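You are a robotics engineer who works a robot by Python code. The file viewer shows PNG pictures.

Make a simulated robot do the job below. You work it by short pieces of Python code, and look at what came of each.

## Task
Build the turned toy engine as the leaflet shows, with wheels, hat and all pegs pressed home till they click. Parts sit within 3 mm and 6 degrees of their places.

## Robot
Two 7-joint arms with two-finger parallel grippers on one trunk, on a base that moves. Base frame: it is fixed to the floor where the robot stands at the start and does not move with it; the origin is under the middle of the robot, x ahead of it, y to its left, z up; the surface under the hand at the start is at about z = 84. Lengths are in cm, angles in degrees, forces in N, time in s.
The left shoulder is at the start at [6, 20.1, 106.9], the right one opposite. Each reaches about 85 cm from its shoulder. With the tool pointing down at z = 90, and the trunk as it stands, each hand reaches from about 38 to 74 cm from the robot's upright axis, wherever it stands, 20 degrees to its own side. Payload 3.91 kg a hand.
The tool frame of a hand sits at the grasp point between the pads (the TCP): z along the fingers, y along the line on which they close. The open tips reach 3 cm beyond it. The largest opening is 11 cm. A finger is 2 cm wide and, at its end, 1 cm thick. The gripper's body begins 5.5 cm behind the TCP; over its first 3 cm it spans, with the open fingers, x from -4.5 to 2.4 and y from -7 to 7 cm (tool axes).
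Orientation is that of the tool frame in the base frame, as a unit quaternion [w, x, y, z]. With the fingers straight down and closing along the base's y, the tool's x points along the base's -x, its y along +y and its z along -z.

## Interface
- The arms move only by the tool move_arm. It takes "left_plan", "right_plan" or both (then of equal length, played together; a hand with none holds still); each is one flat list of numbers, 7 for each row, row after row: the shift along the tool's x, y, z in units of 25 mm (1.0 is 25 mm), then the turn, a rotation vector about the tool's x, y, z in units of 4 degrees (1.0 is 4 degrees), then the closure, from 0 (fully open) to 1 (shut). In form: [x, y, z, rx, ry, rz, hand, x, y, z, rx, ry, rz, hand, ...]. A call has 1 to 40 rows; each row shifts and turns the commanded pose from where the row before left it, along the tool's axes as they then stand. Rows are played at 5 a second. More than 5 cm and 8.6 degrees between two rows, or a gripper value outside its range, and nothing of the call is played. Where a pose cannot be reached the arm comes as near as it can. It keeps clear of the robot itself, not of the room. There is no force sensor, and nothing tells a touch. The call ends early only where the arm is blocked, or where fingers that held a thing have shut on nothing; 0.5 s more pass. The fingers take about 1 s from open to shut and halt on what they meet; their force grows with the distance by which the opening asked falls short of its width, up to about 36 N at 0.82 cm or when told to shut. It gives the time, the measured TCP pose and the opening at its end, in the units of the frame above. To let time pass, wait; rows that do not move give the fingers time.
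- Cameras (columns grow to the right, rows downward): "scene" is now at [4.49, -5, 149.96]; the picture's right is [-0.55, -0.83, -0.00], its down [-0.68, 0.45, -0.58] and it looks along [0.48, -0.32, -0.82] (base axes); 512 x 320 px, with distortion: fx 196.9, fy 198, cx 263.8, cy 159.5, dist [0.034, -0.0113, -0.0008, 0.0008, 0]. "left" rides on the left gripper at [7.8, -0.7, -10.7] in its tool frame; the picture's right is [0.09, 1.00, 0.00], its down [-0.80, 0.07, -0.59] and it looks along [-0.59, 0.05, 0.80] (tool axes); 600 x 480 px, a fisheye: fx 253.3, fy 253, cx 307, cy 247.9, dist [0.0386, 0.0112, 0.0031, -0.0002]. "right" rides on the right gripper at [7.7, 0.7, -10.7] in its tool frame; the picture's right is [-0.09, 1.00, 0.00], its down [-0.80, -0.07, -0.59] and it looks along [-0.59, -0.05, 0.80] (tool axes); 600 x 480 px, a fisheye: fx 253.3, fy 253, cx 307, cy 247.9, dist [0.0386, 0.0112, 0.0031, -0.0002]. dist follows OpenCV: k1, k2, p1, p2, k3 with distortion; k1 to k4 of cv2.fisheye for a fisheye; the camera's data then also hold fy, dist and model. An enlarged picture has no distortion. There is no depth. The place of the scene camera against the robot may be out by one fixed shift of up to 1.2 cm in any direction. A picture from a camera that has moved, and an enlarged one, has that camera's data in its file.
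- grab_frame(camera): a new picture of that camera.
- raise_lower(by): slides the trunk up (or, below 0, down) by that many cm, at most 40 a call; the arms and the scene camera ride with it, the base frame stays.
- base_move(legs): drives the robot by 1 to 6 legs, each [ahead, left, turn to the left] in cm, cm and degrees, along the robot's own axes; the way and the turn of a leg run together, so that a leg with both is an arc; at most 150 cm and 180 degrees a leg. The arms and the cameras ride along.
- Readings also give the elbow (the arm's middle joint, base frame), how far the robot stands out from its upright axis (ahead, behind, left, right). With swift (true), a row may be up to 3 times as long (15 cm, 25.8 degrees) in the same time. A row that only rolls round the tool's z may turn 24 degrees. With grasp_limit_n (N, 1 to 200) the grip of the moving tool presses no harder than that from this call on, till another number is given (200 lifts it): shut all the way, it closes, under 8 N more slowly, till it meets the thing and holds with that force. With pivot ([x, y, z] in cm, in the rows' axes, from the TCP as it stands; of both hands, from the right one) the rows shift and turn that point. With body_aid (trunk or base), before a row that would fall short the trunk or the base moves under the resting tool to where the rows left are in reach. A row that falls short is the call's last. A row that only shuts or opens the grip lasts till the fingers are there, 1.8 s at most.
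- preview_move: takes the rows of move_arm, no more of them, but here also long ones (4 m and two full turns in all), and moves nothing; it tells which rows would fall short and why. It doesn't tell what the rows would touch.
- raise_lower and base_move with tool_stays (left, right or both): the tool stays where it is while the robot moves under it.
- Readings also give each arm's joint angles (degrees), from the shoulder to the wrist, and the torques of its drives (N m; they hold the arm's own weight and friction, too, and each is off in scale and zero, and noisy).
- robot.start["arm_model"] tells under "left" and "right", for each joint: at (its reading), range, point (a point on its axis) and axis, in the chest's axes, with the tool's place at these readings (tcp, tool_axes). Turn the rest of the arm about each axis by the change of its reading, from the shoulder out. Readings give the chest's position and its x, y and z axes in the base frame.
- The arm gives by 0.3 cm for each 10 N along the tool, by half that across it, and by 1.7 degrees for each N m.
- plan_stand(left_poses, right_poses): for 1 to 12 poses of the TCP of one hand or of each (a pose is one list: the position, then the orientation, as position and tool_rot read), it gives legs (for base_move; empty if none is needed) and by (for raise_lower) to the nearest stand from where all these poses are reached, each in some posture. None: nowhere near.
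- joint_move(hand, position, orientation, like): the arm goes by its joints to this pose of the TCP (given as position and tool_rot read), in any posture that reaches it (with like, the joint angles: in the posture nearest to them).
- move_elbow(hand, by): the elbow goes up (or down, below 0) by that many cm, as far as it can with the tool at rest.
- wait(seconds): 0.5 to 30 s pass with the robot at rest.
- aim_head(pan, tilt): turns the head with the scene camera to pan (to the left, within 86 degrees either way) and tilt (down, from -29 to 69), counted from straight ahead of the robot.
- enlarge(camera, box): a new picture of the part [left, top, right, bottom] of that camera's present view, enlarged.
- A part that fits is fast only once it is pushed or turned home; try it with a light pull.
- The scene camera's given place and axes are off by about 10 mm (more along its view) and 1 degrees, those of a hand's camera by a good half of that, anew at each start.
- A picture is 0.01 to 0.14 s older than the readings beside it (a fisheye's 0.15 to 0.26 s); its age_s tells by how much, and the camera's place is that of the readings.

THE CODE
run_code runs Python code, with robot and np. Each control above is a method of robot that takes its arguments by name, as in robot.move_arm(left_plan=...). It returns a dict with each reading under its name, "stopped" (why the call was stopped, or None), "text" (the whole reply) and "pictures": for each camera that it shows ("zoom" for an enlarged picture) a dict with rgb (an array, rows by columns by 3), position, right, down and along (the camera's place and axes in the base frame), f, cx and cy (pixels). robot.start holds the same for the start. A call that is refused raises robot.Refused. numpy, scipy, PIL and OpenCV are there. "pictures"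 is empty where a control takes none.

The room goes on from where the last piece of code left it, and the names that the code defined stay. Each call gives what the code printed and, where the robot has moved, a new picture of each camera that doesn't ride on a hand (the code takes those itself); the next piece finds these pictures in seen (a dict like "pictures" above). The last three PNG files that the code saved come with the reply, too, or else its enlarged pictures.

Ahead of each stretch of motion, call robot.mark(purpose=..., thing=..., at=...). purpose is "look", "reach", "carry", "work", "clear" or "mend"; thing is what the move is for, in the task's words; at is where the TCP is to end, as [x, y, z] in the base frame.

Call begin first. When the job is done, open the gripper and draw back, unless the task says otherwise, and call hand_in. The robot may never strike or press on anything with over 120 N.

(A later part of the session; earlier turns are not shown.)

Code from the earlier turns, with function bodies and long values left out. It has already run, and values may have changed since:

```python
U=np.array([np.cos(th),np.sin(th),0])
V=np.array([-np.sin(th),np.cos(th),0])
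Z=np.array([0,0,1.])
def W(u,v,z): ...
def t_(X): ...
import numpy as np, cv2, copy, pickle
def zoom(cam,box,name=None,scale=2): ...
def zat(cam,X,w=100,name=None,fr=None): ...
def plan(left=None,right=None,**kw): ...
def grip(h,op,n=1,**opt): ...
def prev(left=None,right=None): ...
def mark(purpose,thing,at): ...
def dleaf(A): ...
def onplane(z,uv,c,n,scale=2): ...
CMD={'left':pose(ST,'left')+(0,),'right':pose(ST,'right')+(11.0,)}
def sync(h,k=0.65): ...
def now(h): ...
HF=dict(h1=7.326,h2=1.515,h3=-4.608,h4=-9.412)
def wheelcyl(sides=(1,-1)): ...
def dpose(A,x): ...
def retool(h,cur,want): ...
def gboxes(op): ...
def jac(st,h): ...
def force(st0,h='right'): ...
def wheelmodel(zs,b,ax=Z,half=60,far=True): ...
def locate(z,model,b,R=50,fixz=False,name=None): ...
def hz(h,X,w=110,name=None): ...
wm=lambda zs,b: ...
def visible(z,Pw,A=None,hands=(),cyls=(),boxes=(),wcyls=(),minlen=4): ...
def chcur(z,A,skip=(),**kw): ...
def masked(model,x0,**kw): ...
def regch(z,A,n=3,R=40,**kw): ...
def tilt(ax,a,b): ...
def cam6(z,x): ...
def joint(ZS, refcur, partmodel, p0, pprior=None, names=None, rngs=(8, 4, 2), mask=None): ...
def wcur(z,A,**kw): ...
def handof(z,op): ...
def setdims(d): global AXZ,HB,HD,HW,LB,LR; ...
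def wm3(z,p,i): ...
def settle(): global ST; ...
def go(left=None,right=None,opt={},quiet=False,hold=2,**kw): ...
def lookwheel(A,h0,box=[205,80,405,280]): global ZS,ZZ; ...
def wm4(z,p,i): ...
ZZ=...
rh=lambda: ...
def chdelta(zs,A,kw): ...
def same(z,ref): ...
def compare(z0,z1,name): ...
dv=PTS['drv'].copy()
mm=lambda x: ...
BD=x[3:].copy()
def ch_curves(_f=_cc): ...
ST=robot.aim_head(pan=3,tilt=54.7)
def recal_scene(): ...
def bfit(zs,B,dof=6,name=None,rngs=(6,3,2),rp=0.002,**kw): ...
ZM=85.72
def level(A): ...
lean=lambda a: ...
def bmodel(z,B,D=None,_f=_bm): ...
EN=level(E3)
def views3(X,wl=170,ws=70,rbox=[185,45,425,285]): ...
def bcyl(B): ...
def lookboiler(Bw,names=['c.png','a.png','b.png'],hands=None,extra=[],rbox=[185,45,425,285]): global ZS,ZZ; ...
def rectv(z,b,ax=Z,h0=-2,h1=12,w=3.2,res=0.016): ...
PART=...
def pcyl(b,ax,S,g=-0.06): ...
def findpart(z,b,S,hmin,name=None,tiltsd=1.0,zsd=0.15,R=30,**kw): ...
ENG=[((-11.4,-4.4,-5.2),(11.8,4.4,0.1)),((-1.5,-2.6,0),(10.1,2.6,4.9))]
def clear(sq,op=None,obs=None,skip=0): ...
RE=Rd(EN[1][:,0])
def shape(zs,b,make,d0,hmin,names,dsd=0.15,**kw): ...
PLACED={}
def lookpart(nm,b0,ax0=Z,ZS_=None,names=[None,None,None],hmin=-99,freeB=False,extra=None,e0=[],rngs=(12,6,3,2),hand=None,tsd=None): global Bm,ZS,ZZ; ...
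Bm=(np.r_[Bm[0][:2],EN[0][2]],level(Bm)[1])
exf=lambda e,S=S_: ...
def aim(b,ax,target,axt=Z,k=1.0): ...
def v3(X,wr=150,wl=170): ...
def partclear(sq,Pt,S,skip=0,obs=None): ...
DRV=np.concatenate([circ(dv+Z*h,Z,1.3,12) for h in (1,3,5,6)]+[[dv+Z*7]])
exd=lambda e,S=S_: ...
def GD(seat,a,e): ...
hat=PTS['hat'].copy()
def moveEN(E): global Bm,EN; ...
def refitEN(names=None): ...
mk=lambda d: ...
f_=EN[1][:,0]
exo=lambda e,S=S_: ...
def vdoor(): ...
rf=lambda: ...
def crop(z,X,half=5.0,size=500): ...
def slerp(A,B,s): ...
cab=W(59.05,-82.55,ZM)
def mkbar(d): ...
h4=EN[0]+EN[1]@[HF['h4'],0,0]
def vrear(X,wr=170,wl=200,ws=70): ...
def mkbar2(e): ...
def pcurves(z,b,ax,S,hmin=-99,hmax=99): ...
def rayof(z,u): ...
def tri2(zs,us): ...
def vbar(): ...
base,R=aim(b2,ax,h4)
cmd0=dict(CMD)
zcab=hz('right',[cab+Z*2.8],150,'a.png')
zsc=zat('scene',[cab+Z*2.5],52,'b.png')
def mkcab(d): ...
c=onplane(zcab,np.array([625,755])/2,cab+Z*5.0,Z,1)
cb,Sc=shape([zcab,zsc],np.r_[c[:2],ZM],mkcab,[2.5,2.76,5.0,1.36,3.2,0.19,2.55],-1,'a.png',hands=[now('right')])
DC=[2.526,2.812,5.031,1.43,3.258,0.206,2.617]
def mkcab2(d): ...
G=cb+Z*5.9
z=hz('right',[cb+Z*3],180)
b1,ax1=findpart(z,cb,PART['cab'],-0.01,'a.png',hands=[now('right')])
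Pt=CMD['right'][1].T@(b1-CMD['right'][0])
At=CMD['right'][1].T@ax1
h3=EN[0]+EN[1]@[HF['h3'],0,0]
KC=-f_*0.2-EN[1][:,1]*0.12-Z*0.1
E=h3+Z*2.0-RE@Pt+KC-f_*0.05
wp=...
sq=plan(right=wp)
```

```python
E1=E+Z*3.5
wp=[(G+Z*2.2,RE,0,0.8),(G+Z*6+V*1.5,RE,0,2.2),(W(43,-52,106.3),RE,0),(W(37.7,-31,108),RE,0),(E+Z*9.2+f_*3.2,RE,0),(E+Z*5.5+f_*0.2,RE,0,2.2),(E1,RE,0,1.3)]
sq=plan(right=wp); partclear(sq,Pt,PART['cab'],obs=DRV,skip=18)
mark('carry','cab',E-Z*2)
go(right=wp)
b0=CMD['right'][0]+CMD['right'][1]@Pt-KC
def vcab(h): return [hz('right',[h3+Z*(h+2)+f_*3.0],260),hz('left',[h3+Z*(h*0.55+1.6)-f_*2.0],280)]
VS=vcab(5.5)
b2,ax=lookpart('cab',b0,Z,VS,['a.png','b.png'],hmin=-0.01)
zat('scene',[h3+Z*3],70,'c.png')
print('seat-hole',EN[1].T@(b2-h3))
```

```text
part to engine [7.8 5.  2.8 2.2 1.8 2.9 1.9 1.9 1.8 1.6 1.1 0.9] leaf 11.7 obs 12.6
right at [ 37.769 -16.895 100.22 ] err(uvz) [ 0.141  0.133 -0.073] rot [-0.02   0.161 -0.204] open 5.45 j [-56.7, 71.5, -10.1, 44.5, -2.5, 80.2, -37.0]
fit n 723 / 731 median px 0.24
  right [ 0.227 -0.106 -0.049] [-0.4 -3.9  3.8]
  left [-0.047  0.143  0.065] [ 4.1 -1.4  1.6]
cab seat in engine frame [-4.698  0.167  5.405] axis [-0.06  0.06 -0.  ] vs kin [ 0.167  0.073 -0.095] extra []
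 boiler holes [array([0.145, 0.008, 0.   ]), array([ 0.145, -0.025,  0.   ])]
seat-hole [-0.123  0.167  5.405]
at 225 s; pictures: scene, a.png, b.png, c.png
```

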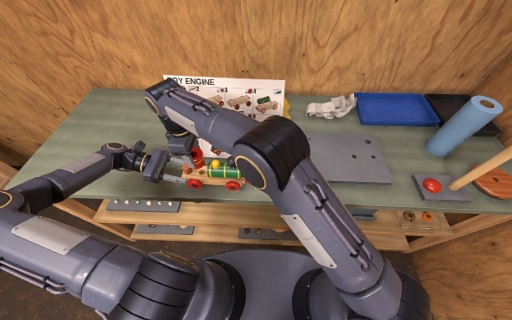

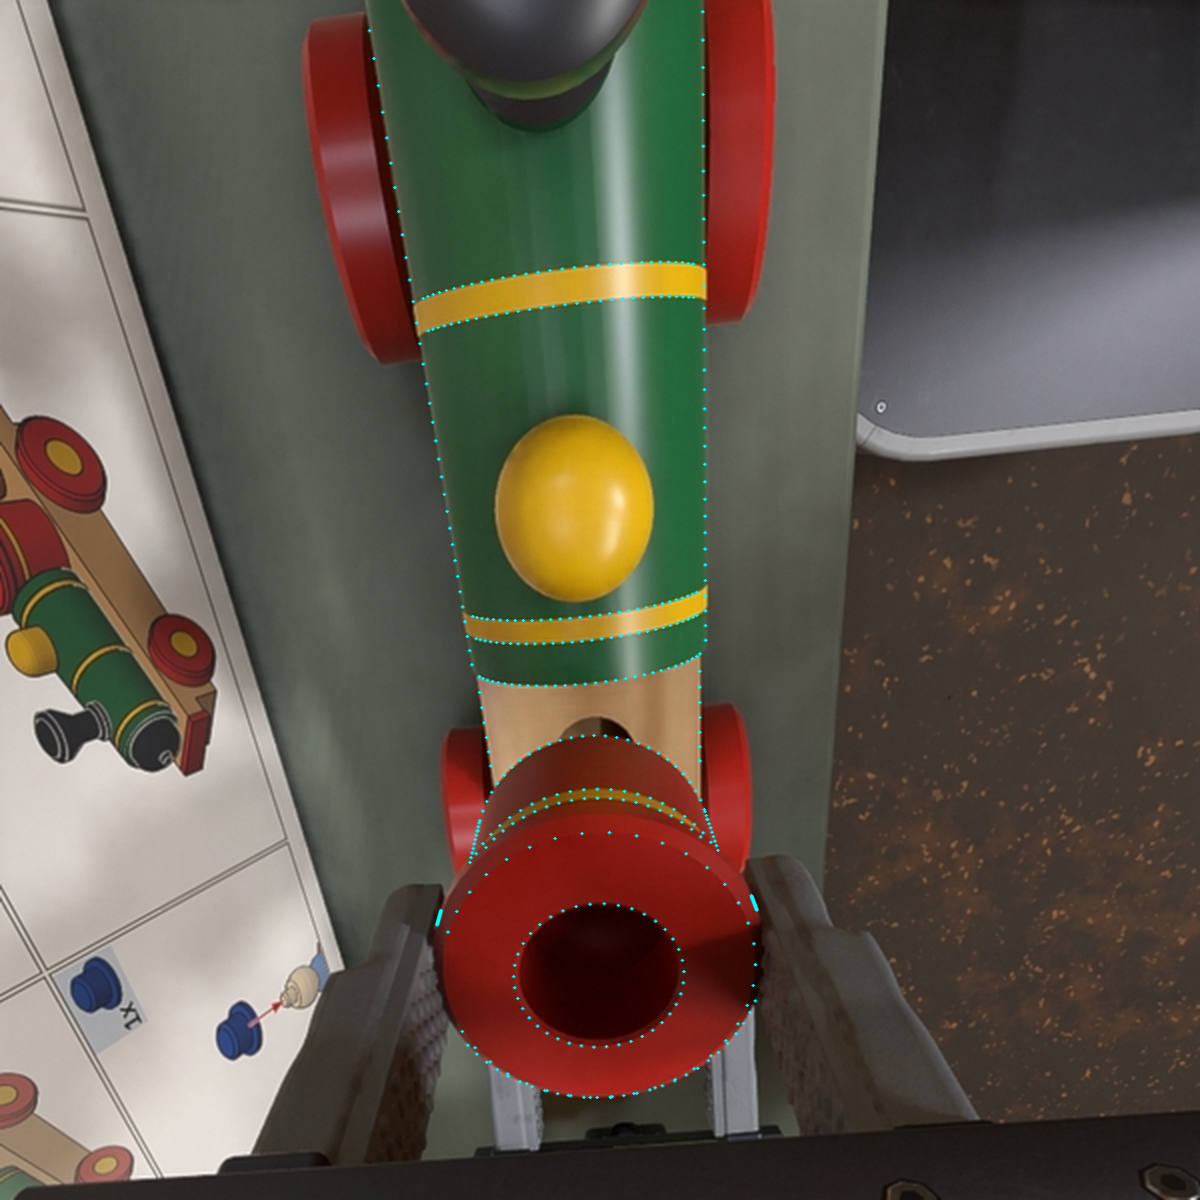

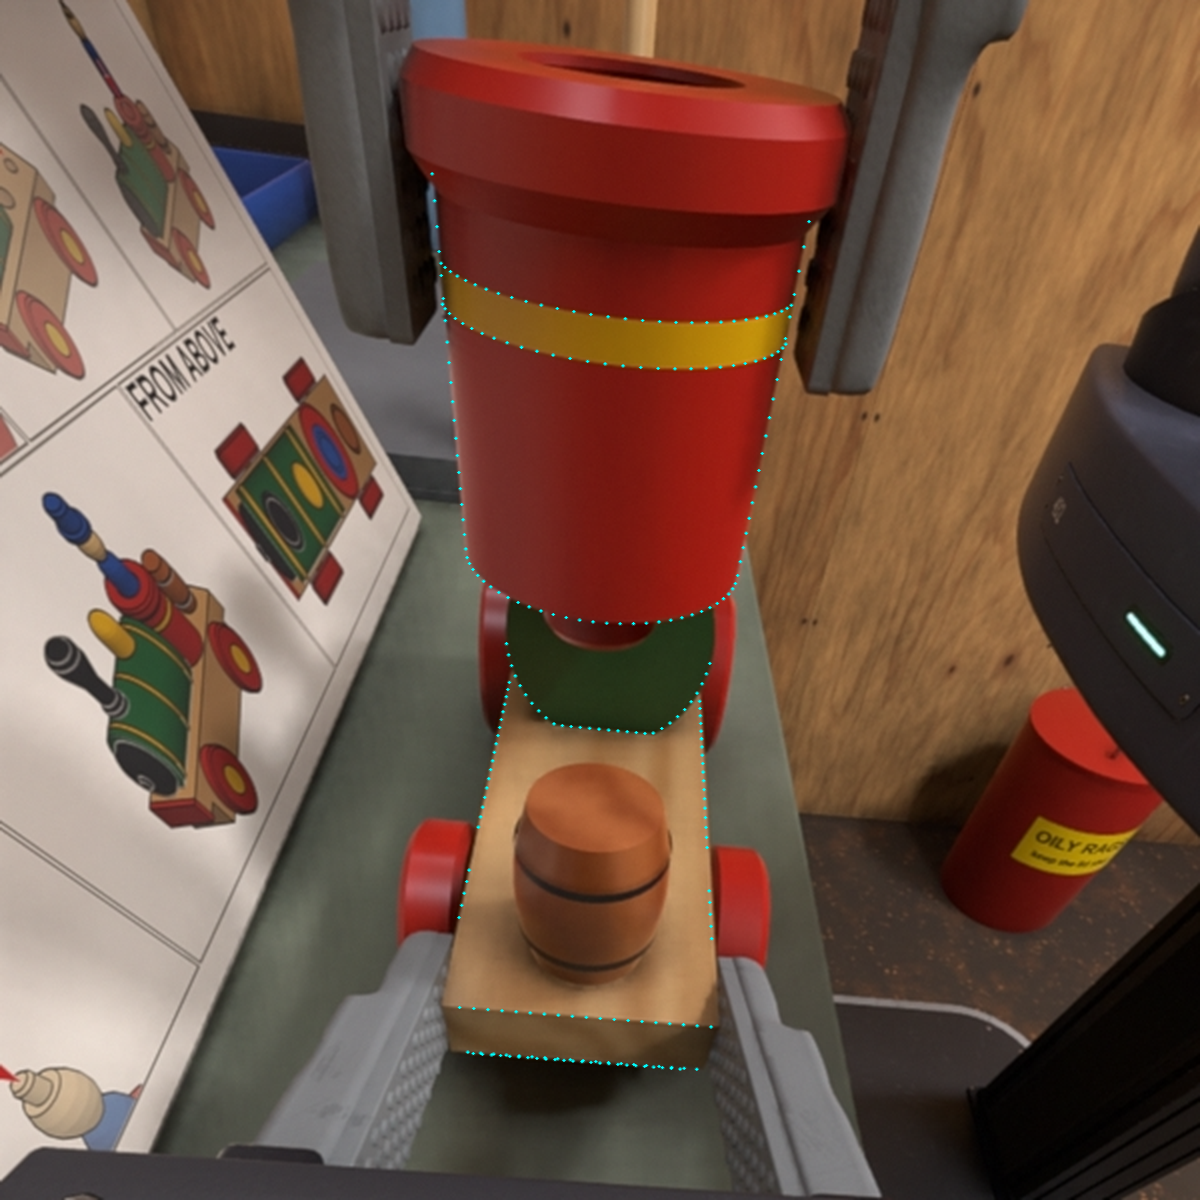

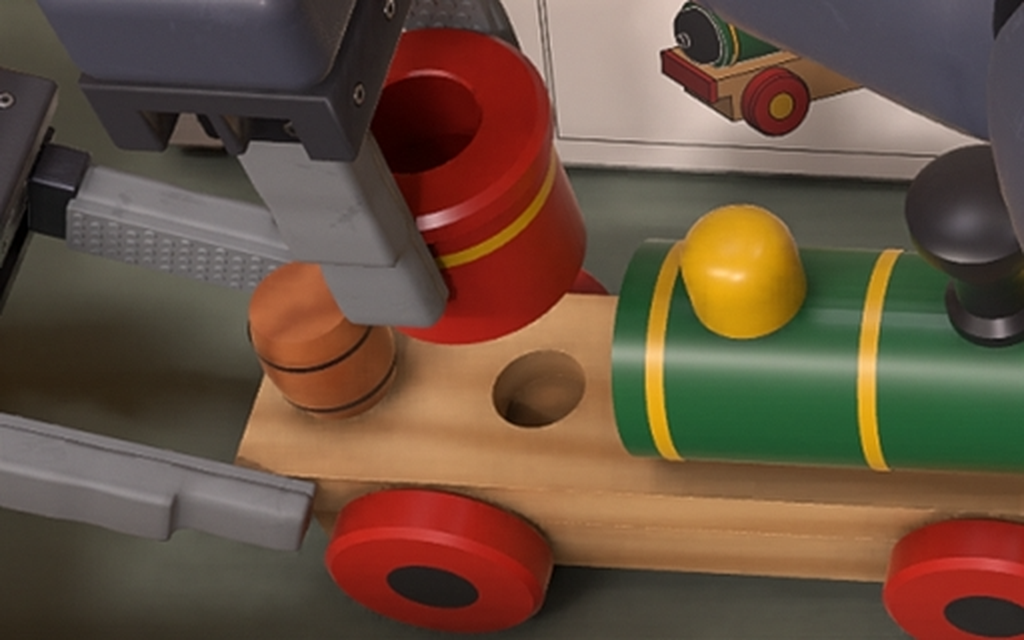

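```python
Bm=dpose(Bm,[-0.142,0,0,0,0,0]); print([(EN[1].T@(Bm[0]+Bm[1]@[HF[k],0,0]-EN[0])-[HF[k],0,0]).round(3) for k in ('h1','h2')])
def look2(nm,b0,ax0,VS,names=None,hmin=-99,extra=None,e0=[],rngs=(10,6,3,2),refs=('barrel',),tsd=10,boiler=True):
    global ZZ
    S=PART[nm]; hands=[now('left'),now('right')]; e0=np.array(e0,float)
    oc=lambda skip,g=0.12:sum([pcyl(b,a,PART[k],g) for k,(b,a) in PLACED.items() if k not in skip],[])
    own=pcyl(b0,ax0,S,0.15)
    ref=[wcur(z,EN,hands=hands,cyls=wheelcyl(),wcyls=[bcyl(Bm)]+own+oc([nm])) for z in VS]
    bc=bcyl(Bm); bc=(bc[0],bc[1],BD[0]+.03,BD[3]-.03,BD[2]+.03)
    bm=[[visible(z,C,hands=hands,wcyls=own+oc([nm])) if boiler else [] for _,C in bmodel(z,Bm)] for z in VS]
    rm={k:[[visible(z,C,EN,hands=hands,wcyls=pcyl(*PLACED[k],PART[k])+own+oc([nm,k])+[bc]) for _,C in pcurves(z,*PLACED[k],PART[k],-0.01)] for z in VS] for k in refs}
    Sx=(lambda p:extra(p[5:])) if extra else (lambda p:S); p0=np.r_[b0,0,0,e0]
    pm=[[visible(z,C,EN,hands=hands,wcyls=pcyl(b0,ax0,S)+oc([nm])+[bc]) for _,C in pcurves(z,b0,ax0,Sx(p0),hmin)] for z in VS]
    pick=lambda z,cs,ms:[(z,C[j]) for (_,C),jj in zip(cs,ms) for j in jj]
    def model(z,p,i):
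        return pick(z,bmodel(z,Bm),bm[i])+sum([pick(z,pcurves(z,*PLACED[k],PART[k],-0.01),rm[k][i]) for k in refs],[])+pick(z,pcurves(z,p[:3],tilt(ax0,*p[3:5]),Sx(p),hmin),pm[i])
    p,ZZ=joint(VS,ref,model,p0,pprior=lambda p:np.r_[(p[5:]-e0)/0.3,p[3:5]/tsd],names=names or [None]*len(VS),rngs=rngs)
    ax=tilt(ax0,*p[3:5])
    print(nm,'seat in engine frame',EN[1].T@(p[:3]-EN[0]),'axis',np.degrees(EN[1].T@(ax-Z)).round(2),'moved',t_(p[:3]-b0),'extra',p[5:])
    if extra: PART[nm]=extra(p[5:]); globals()['EX']=p[5:]
    return p[:3],ax
def mkcab3(d):
    rb,rr,H,rh_,hb,wb,rt,Lp=d
    return [(rb,0,H-1.05,'sn'),(rb+0.02,hb-wb,hb+wb,'nu'),(rr,H-0.8,H-0.22,'s'),(rh_,H-0.2,H,'c'),(rt,H-0.2,H,'c'),(rt,H-0.25,H,''),(1.09,-Lp,0,'n')]
e0=np.r_[DC,1.15]; PART['cab']=mkcab3(e0)
VS=VS[:2]+[zat('scene',[h3+Z*3+f_*1],70)]
b2,ax=look2('cab',b2,Z,VS,['a.png','b.png','c.png'],extra=mkcab3,e0=e0)
print('seat-hole',EN[1].T@(b2-h3))
```

```text
[array([0.003, 0.007, 0.   ]), array([ 0.003, -0.026,  0.   ])]
fit n 1473 / 1486 median px 0.22
  right [ 0.335  0.015 -0.067] [-1.1 -0.7  8.2]
  left [ 0.019  0.067 -0.024] [2.7 1.4 0.7]
  scene [-0.25   0.194  0.105] [ 2.5  4.3 -0.5]
cab seat in engine frame [-4.814  0.212  5.374] axis [ 0.02  0.21 -0.  ] moved [ 0.045  0.115 -0.031] extra [2.491 2.805 4.936 1.353 3.205 0.206 2.821 1.051]
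seat-hole [-0.238  0.212  5.374]
at 225 s; pictures: a.png, b.png, c.png
```

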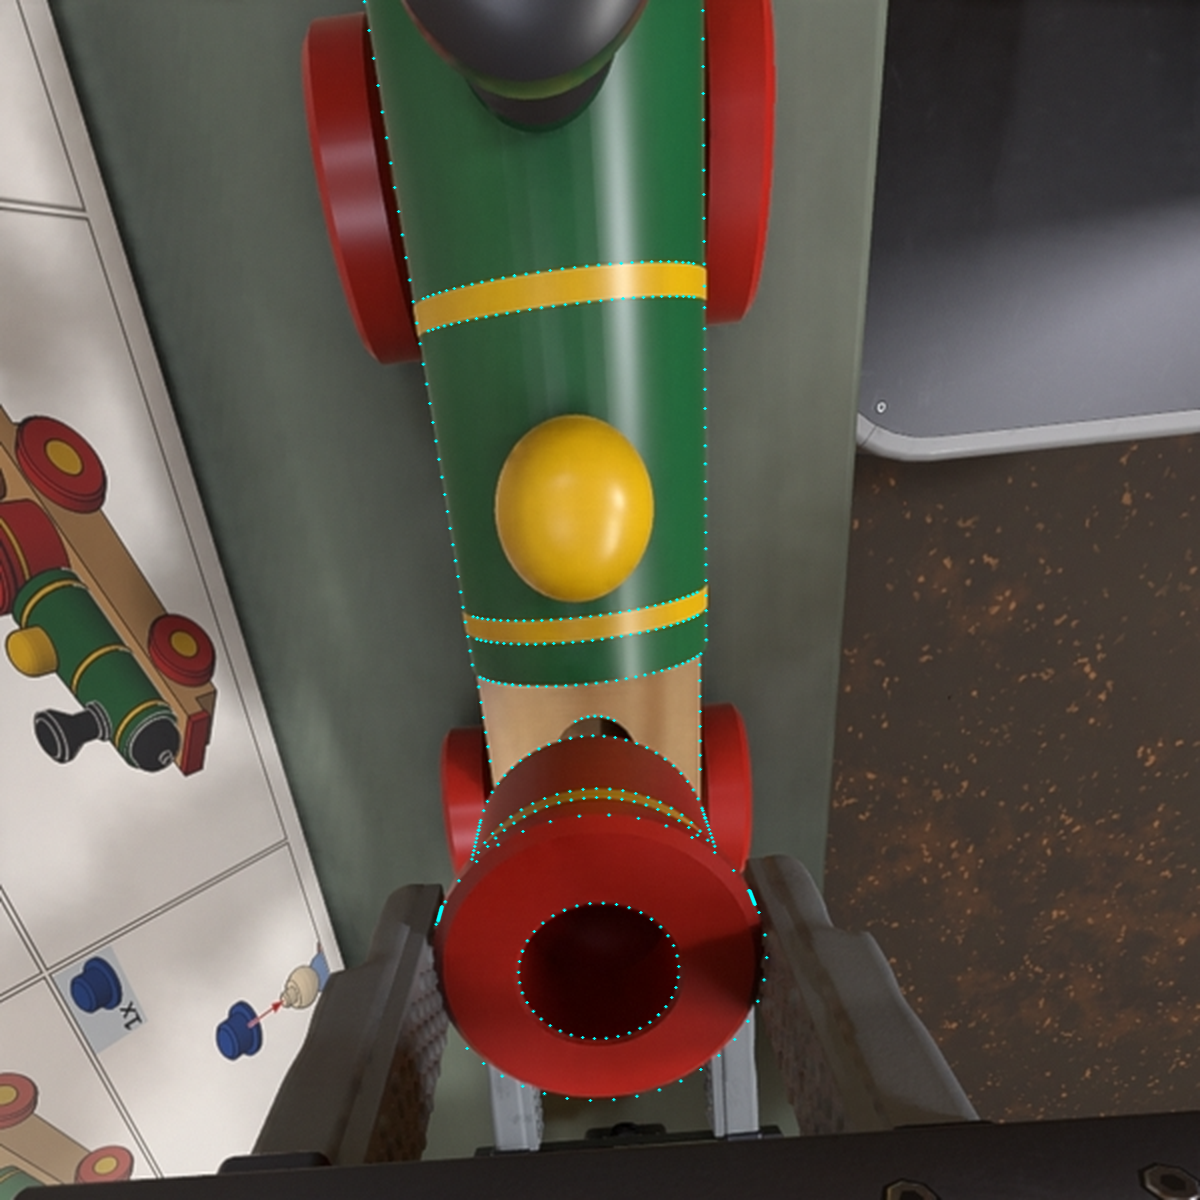

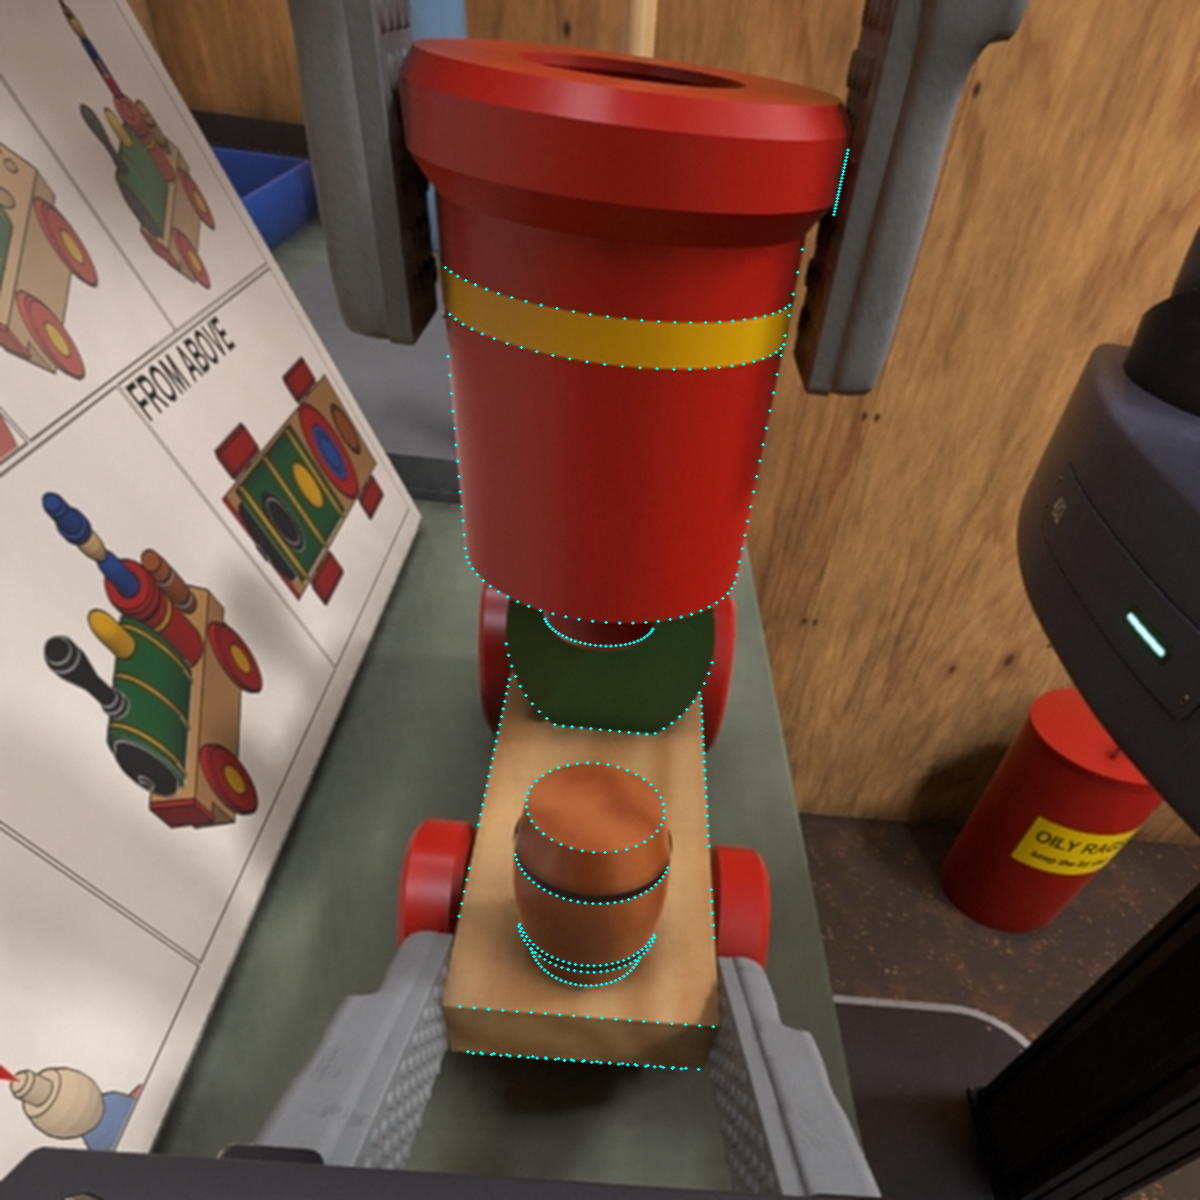

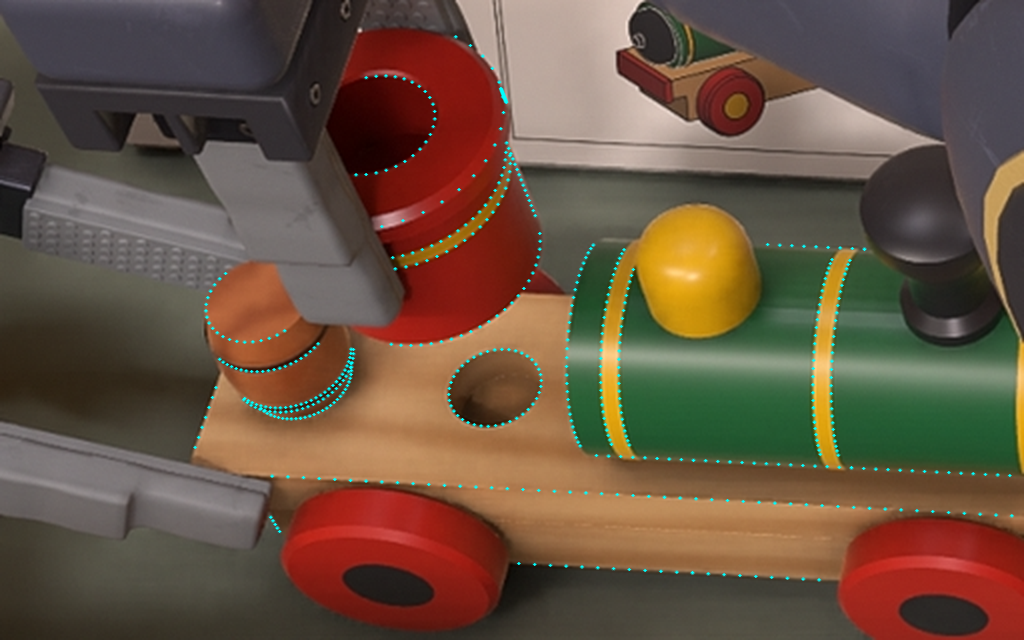

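```python
def mkcab4(d):
    rb,rr,H1,rh_,hb,wb,H2=d
    return [(rb,0,3.95,'sn'),(rb+0.02,hb-wb,hb+wb,'nu'),(rr,H2-0.58,H2,'s'),(rh_,H1-0.2,H1,'c'),(rr,H2-0.2,H2,'uf'),(2.61,4.8,5.02,''),(1.09,-1.06,0,'n')]
e0=np.array([2.5,2.81,4.94,1.353,3.21,0.206,4.82]); PART['cab']=mkcab4(e0)
b2,ax=look2('cab',b2,Z,VS,None,extra=mkcab4,e0=e0)
print('seat-hole',EN[1].T@(b2-h3))
assert np.linalg.norm((b2-h3)[:2])<0.5
base,R=aim(b2,ax,h3,k=0.5)
mark('carry','cab',base)
go(right=[(base+Z*4.7,R,0,0.7),(base+Z*1.55,R,0,0.8)])
VS=[hz('right',[h3+Z*3.5+f_*2.5],260),hz('left',[h3+Z*1.8-f_*2.0],230),zat('scene',[h3+Z*2+f_*1],70)]
b2,ax=look2('cab',h3+Z*1.55,Z,VS,['a.png','b.png','c.png'])
print('seat-hole',EN[1].T@(b2-h3))
```

```text
fit n 1529 / 1541 median px 0.2
  right [ 0.342  0.016 -0.081] [-1.  -0.6  8.6]
  left [ 0.022  0.082 -0.017] [3.  1.7 0.6]
  scene [-0.286  0.235  0.132] [ 2.7  5.  -0.7]
cab seat in engine frame [-4.813  0.216  5.388] axis [-0.05  0.23 -0.  ] moved [ 0.004 -0.001  0.013] extra [2.498 2.807 4.931 1.35  3.206 0.206 4.804]
seat-hole [-0.238  0.216  5.388]
right at [ 37.541 -17.261  96.29 ] err(uvz) [ 0.141  0.007 -0.164] rot [-0.043  0.274 -0.204] open 5.45 j [-56.3, 72.7, -9.9, 49.6, -2.8, 74.0, -36.7]
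fit n 1351 / 1377 median px 0.22
  right [ 0.198 -0.032 -0.053] [-0.4 -2.6  5.1]
  left [-0.013  0.095 -0.05 ] [ 5.4 -1.9  4.3]
  scene [-0.08  -0.003  0.244] [-0.3  1.7 -0. ]
cab seat in engine frame [-4.514 -0.092  1.566] axis [-0.03 -0.14 -0.  ] moved [-0.093 -0.061  0.016] extra []
seat-hole [ 0.062 -0.092  1.566]
at 228 s; pictures: scene, a.png, b.png, c.png
```

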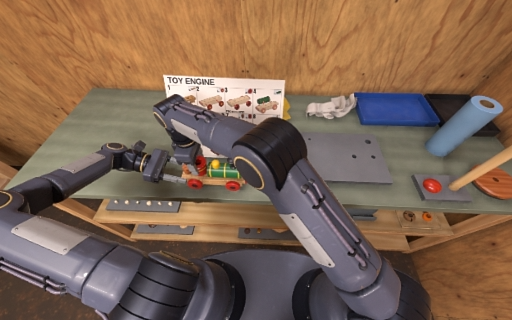

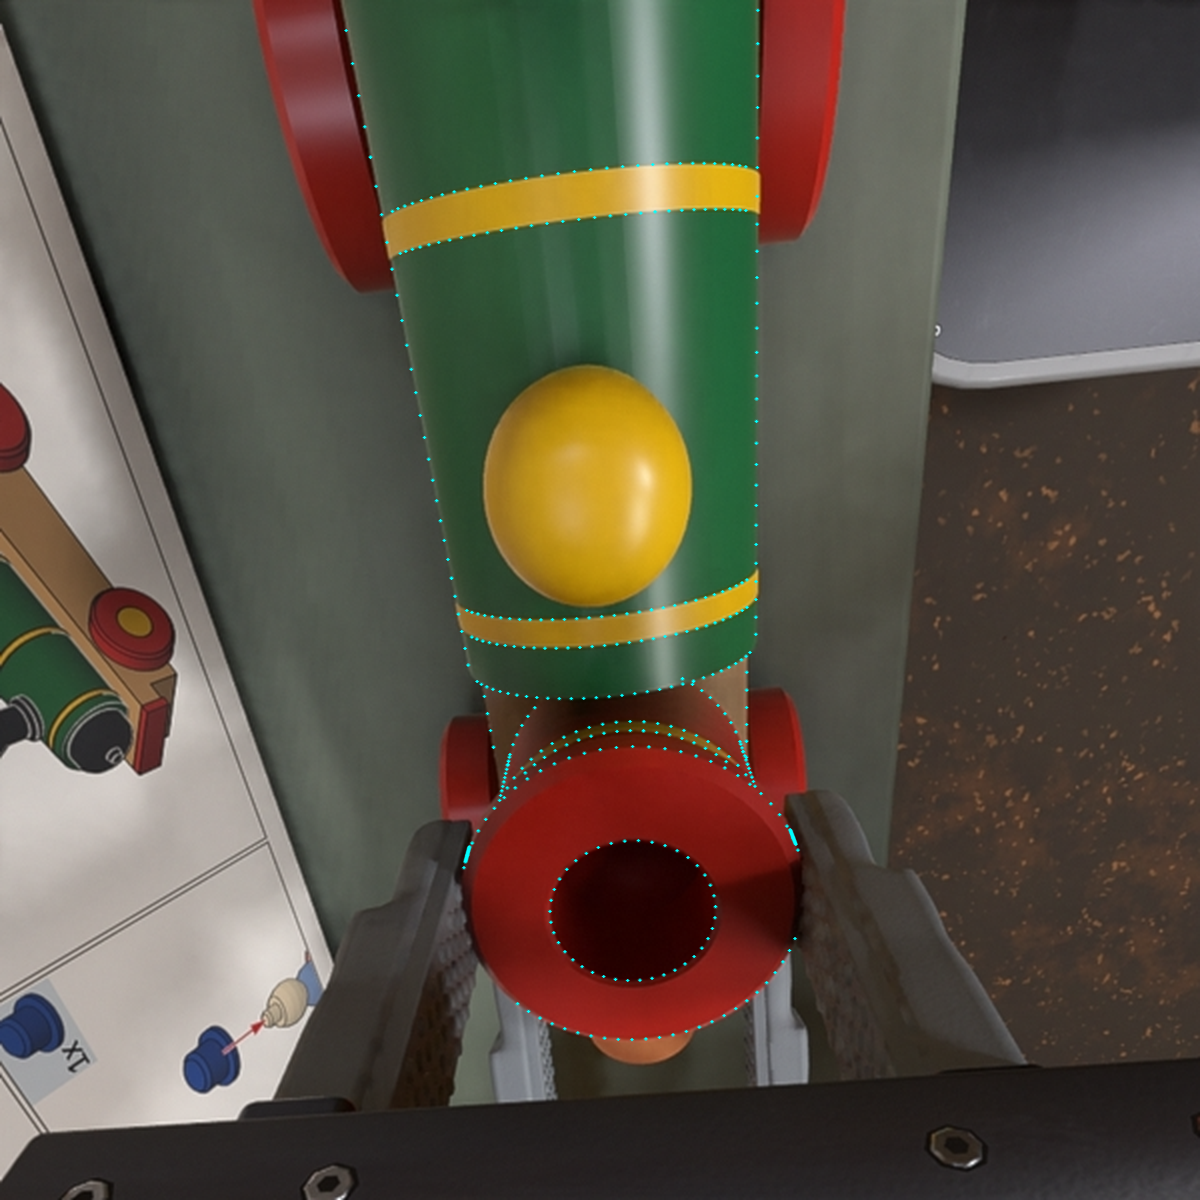

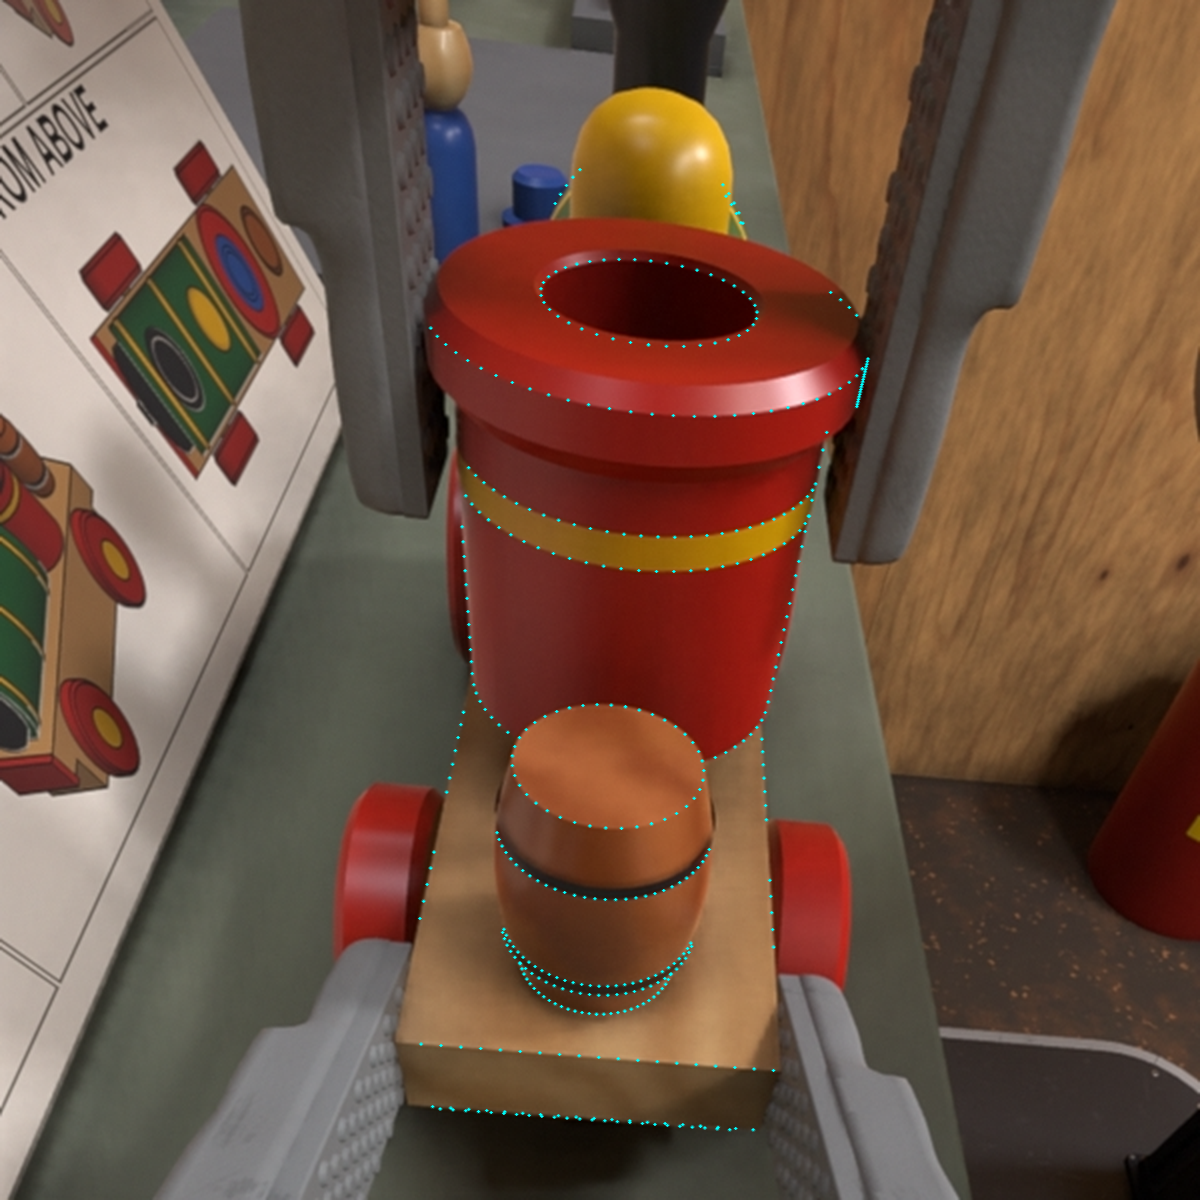

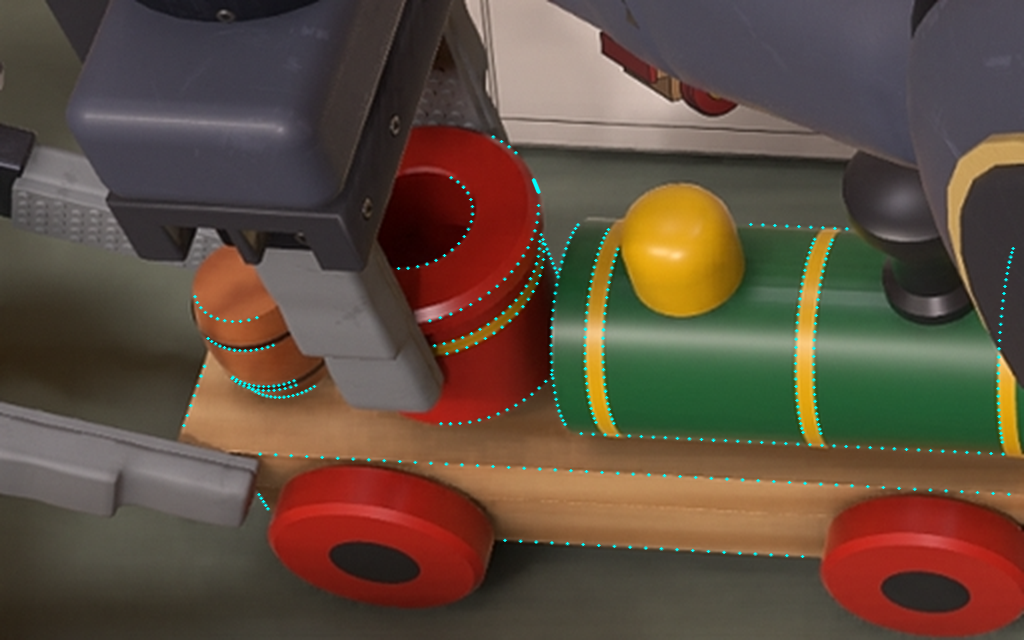

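```python
base,R=aim(b2,ax,h3,k=0.5)
mark('work','cab',base)
go(right=[(base+Z*1.3,R,0,0.25)],hold=1)
st0=ST
go(right=[(base+Z*0.2,R,0,0.25)])
print(rh(),force(st0),force(st0,'left'))
def vcab(): return [hz('right',[h3+Z*3.5+f_*2.5],260),hz('left',[h3+Z*1.8-f_*2.0],230),zat('scene',[h3+Z*2+f_*1],70)]
b3,ax3=look2('cab',h3+Z*rh(),Z,vcab(),[None,'b.png',None],hmin=-0.01)
```

```text
right at [ 37.553 -17.103  96.15 ] err(uvz) [ 0.053  0.104 -0.039] rot [-0.056  0.204 -0.204] open 5.45 j [-56.2, 73.0, -9.8, 49.3, -2.8, 73.9, -36.8]
right at [ 37.575 -17.232  94.84 ] err(uvz) [ 0.075 -0.024 -0.249] rot [-0.056  0.204 -0.204] open 5.45 j [-56.0, 73.7, -9.7, 50.2, -2.8, 72.2, -36.7]
-0.03 [-0.   0.8 -0.1] [ 0.  -0.6  0.1]
fit n 1410 / 1441 median px 0.24
  right [ 0.19  -0.042 -0.084] [-0.2 -3.6  4.2]
  left [-0.011  0.125 -0.057] [ 7.4 -1.7  4.5]
  scene [-0.086 -0.013  0.235] [-0.2  1.3  0.1]
cab seat in engine frame [-4.559  0.016  0.179] axis [-0.03 -0.21 -0.  ] moved [ 0.016 -0.016  0.209] extra []
at 231 s; pictures: scene, b.png
```

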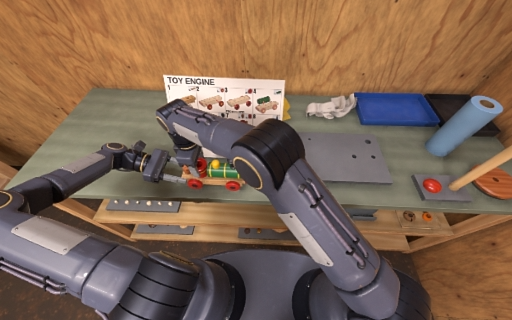

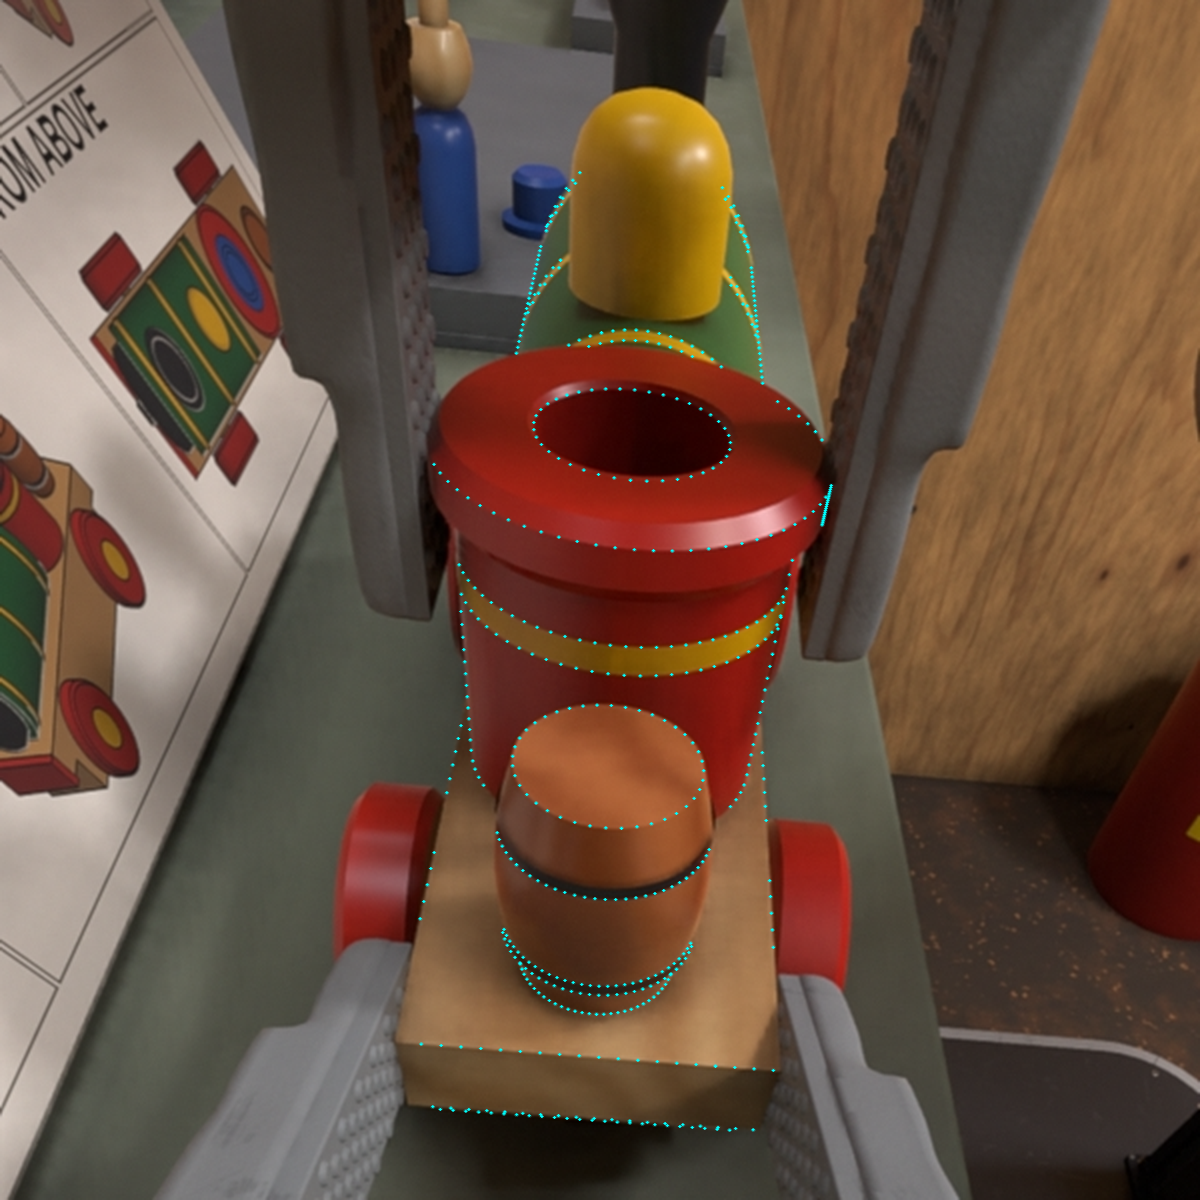

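```python
go(right=[(base-Z*0.9,R,0,0.28)])
print('press',rh(),force(st0),force(st0,'left'))
LB3=[195,40,425,270]
z_press=zoom('left',LB3)
b3,ax3=look2('cab',h3,Z,vcab(),None,hmin=-0.01)
assert (b3-h3)[2]<0.1
go(right=[(base+Z*0.5,R,0,0.35)])
print('pull',rh(),force(st0),force(st0,'left'))
z_pull=zoom('left',LB3); compare(z_press,z_pull,'a.png')
b4,ax4=look2('cab',h3,Z,vcab(),None,hmin=-0.01,rngs=(14,8,4,2))
```

```text
right at [ 37.628 -17.115  94.6  ] err(uvz) [0.129 0.092 0.611] rot [ 0.285  0.082 -0.134] open 5.45 j [-55.8, 74.0, -9.6, 50.0, -2.9, 71.9, -36.7]
press -0.22 [-2.3 -1.  17.9] [ 1.1  1.3 -1.5]
fit n 1354 / 1386 median px 0.27
  right [ 0.172 -0.045  0.838] [-3.1 -4.   3.8]
  left [-0.006  0.118 -0.045] [ 6.5 -1.5  4.2]
  scene [-0.111 -0.049  0.237] [-0.2  1.4  1.3]
cab seat in engine frame [-4.588  0.011  0.034] axis [ 0.01 -0.26 -0.  ] moved [0.011 0.013 0.034] extra []
right at [ 37.653 -17.13   94.96 ] err(uvz) [ 0.153  0.078 -0.429] rot [-0.056  0.204 -0.295] open 5.45 j [-56.0, 73.7, -9.7, 50.1, -3.0, 72.3, -36.6]
pull 0.01 [  0.2   1.3 -11. ] [ 0.2 -1.1  3.9]
fit n 1420 / 1455 median px 0.25
  right [ 0.165  0.008 -0.503] [ 1.7 -4.6  2.7]
  left [-0.007  0.119 -0.045] [ 6.5 -1.7  4.6]
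  scene [-0.073  0.028  0.074] [-0.3  1.3 -1.1]
cab seat in engine frame [-4.591  0.012  0.036] axis [ 0.04 -0.29 -0.  ] moved [0.012 0.016 0.036] extra []
at 235 s; pictures: scene, a.png
```

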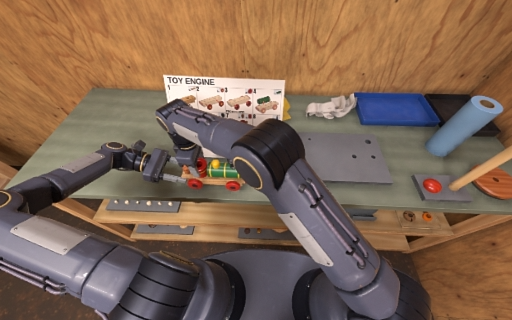

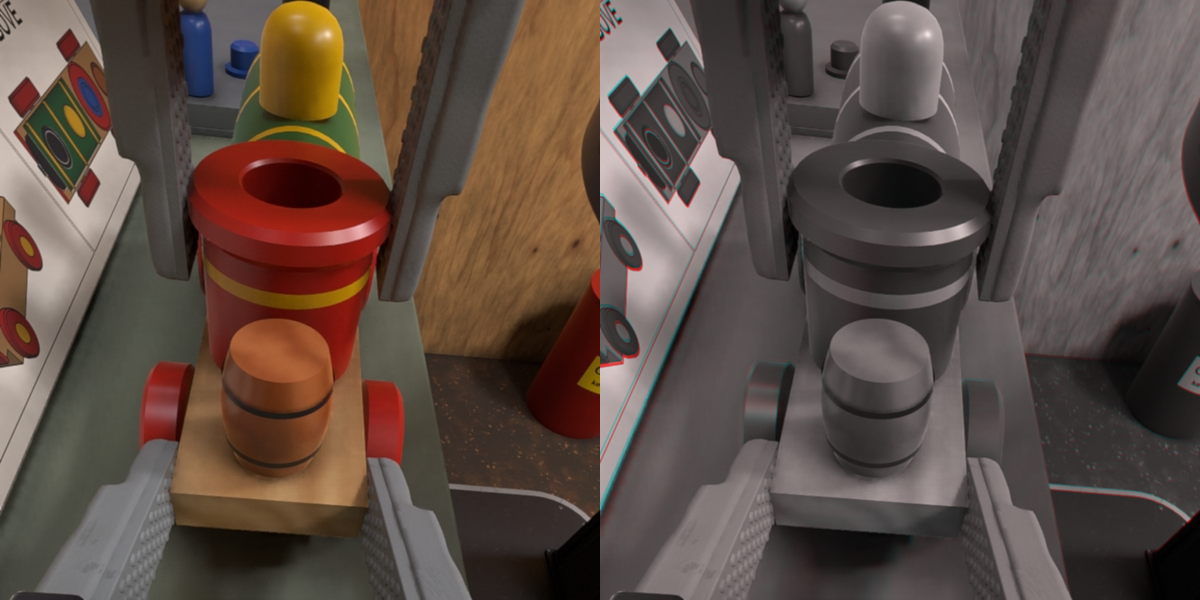

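```python
PLACED['cab']=(h3+Z*0.03,Z.copy())
ENG.append(((HF['h3']-2.82,-2.82,0),(HF['h3']+2.82,2.82,5.07)))
cmd0=dict(CMD); CMD['right']=(base-Z*0.03,R,6.6)
wp=[(base+Z*3.2+f_*0.2,R,6.6,1.6),(W(37.7,-23,102.3),RE,6.2),(W(38.8,-33,103.2),RE,5.4),(dv+Z*14+V*3-U*1,RE,4.3),(dv+Z*11.0,RE,4.2,2)]
sq=plan(right=wp); c=clear(sq,obs=DRV); c=clear(sq,obs=DRV,skip=3); prev(right=sq['right']); CMD.update(cmd0)
print(dleaf((dv+Z*5.7,RE,4.0)),dleaf((hat+Z*3.5,RE,4.0)))
assert c['eng']>0.8 and c['leaf']>2.5
mark('clear','cab',wp[0][0])
go(right=[(base-Z*0.03,R,0,0.6)],hold=0)
grip('right',6.6)
mark('reach','driver',wp[-1][0])
go(right=wp)
sync('right',0.5)
zd=hz('right',[dv+Z*3.8],120,'a.png'); zsd=zat('scene',[dv+Z*3.5],52,'b.png'); zld=hz('left',[dv+Z*3.5-U*1.5],100,'c.png')
```

```text
17 {'leaf': 6.11, 'left': 4.84, 'eng': 0.2, 'low': 92.15, 'obs': 2.17}
14 {'leaf': 6.11, 'left': 9.0, 'eng': 1.57, 'low': 93.76, 'obs': 2.17}
every row is in reach
3.79 8.48
right at [ 37.602 -17.009  94.81 ] err(uvz) [ 0.102  0.199 -0.049] rot [-0.147  0.275 -0.134] open 5.45 j [-55.9, 73.9, -9.6, 50.0, -3.1, 72.2, -36.7]
right at [ 37.626 -17.147  94.7  ] err(uvz) [ 0.126  0.061 -0.159] rot [-0.307  0.255 -0.134] open 6.58 j [-55.9, 74.0, -9.6, 50.1, -3.1, 72.2, -36.7]
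right at [ 45.477 -50.993  96.74 ] err(uvz) [-0.007  0.007 -0.02 ] rot [-0.11   0.231 -0.295] open 4.29 j [-30.3, 42.4, -17.1, 88.3, -9.5, 56.9, -67.4]
at 241 s; pictures: scene, a.png, b.png, c.png
```

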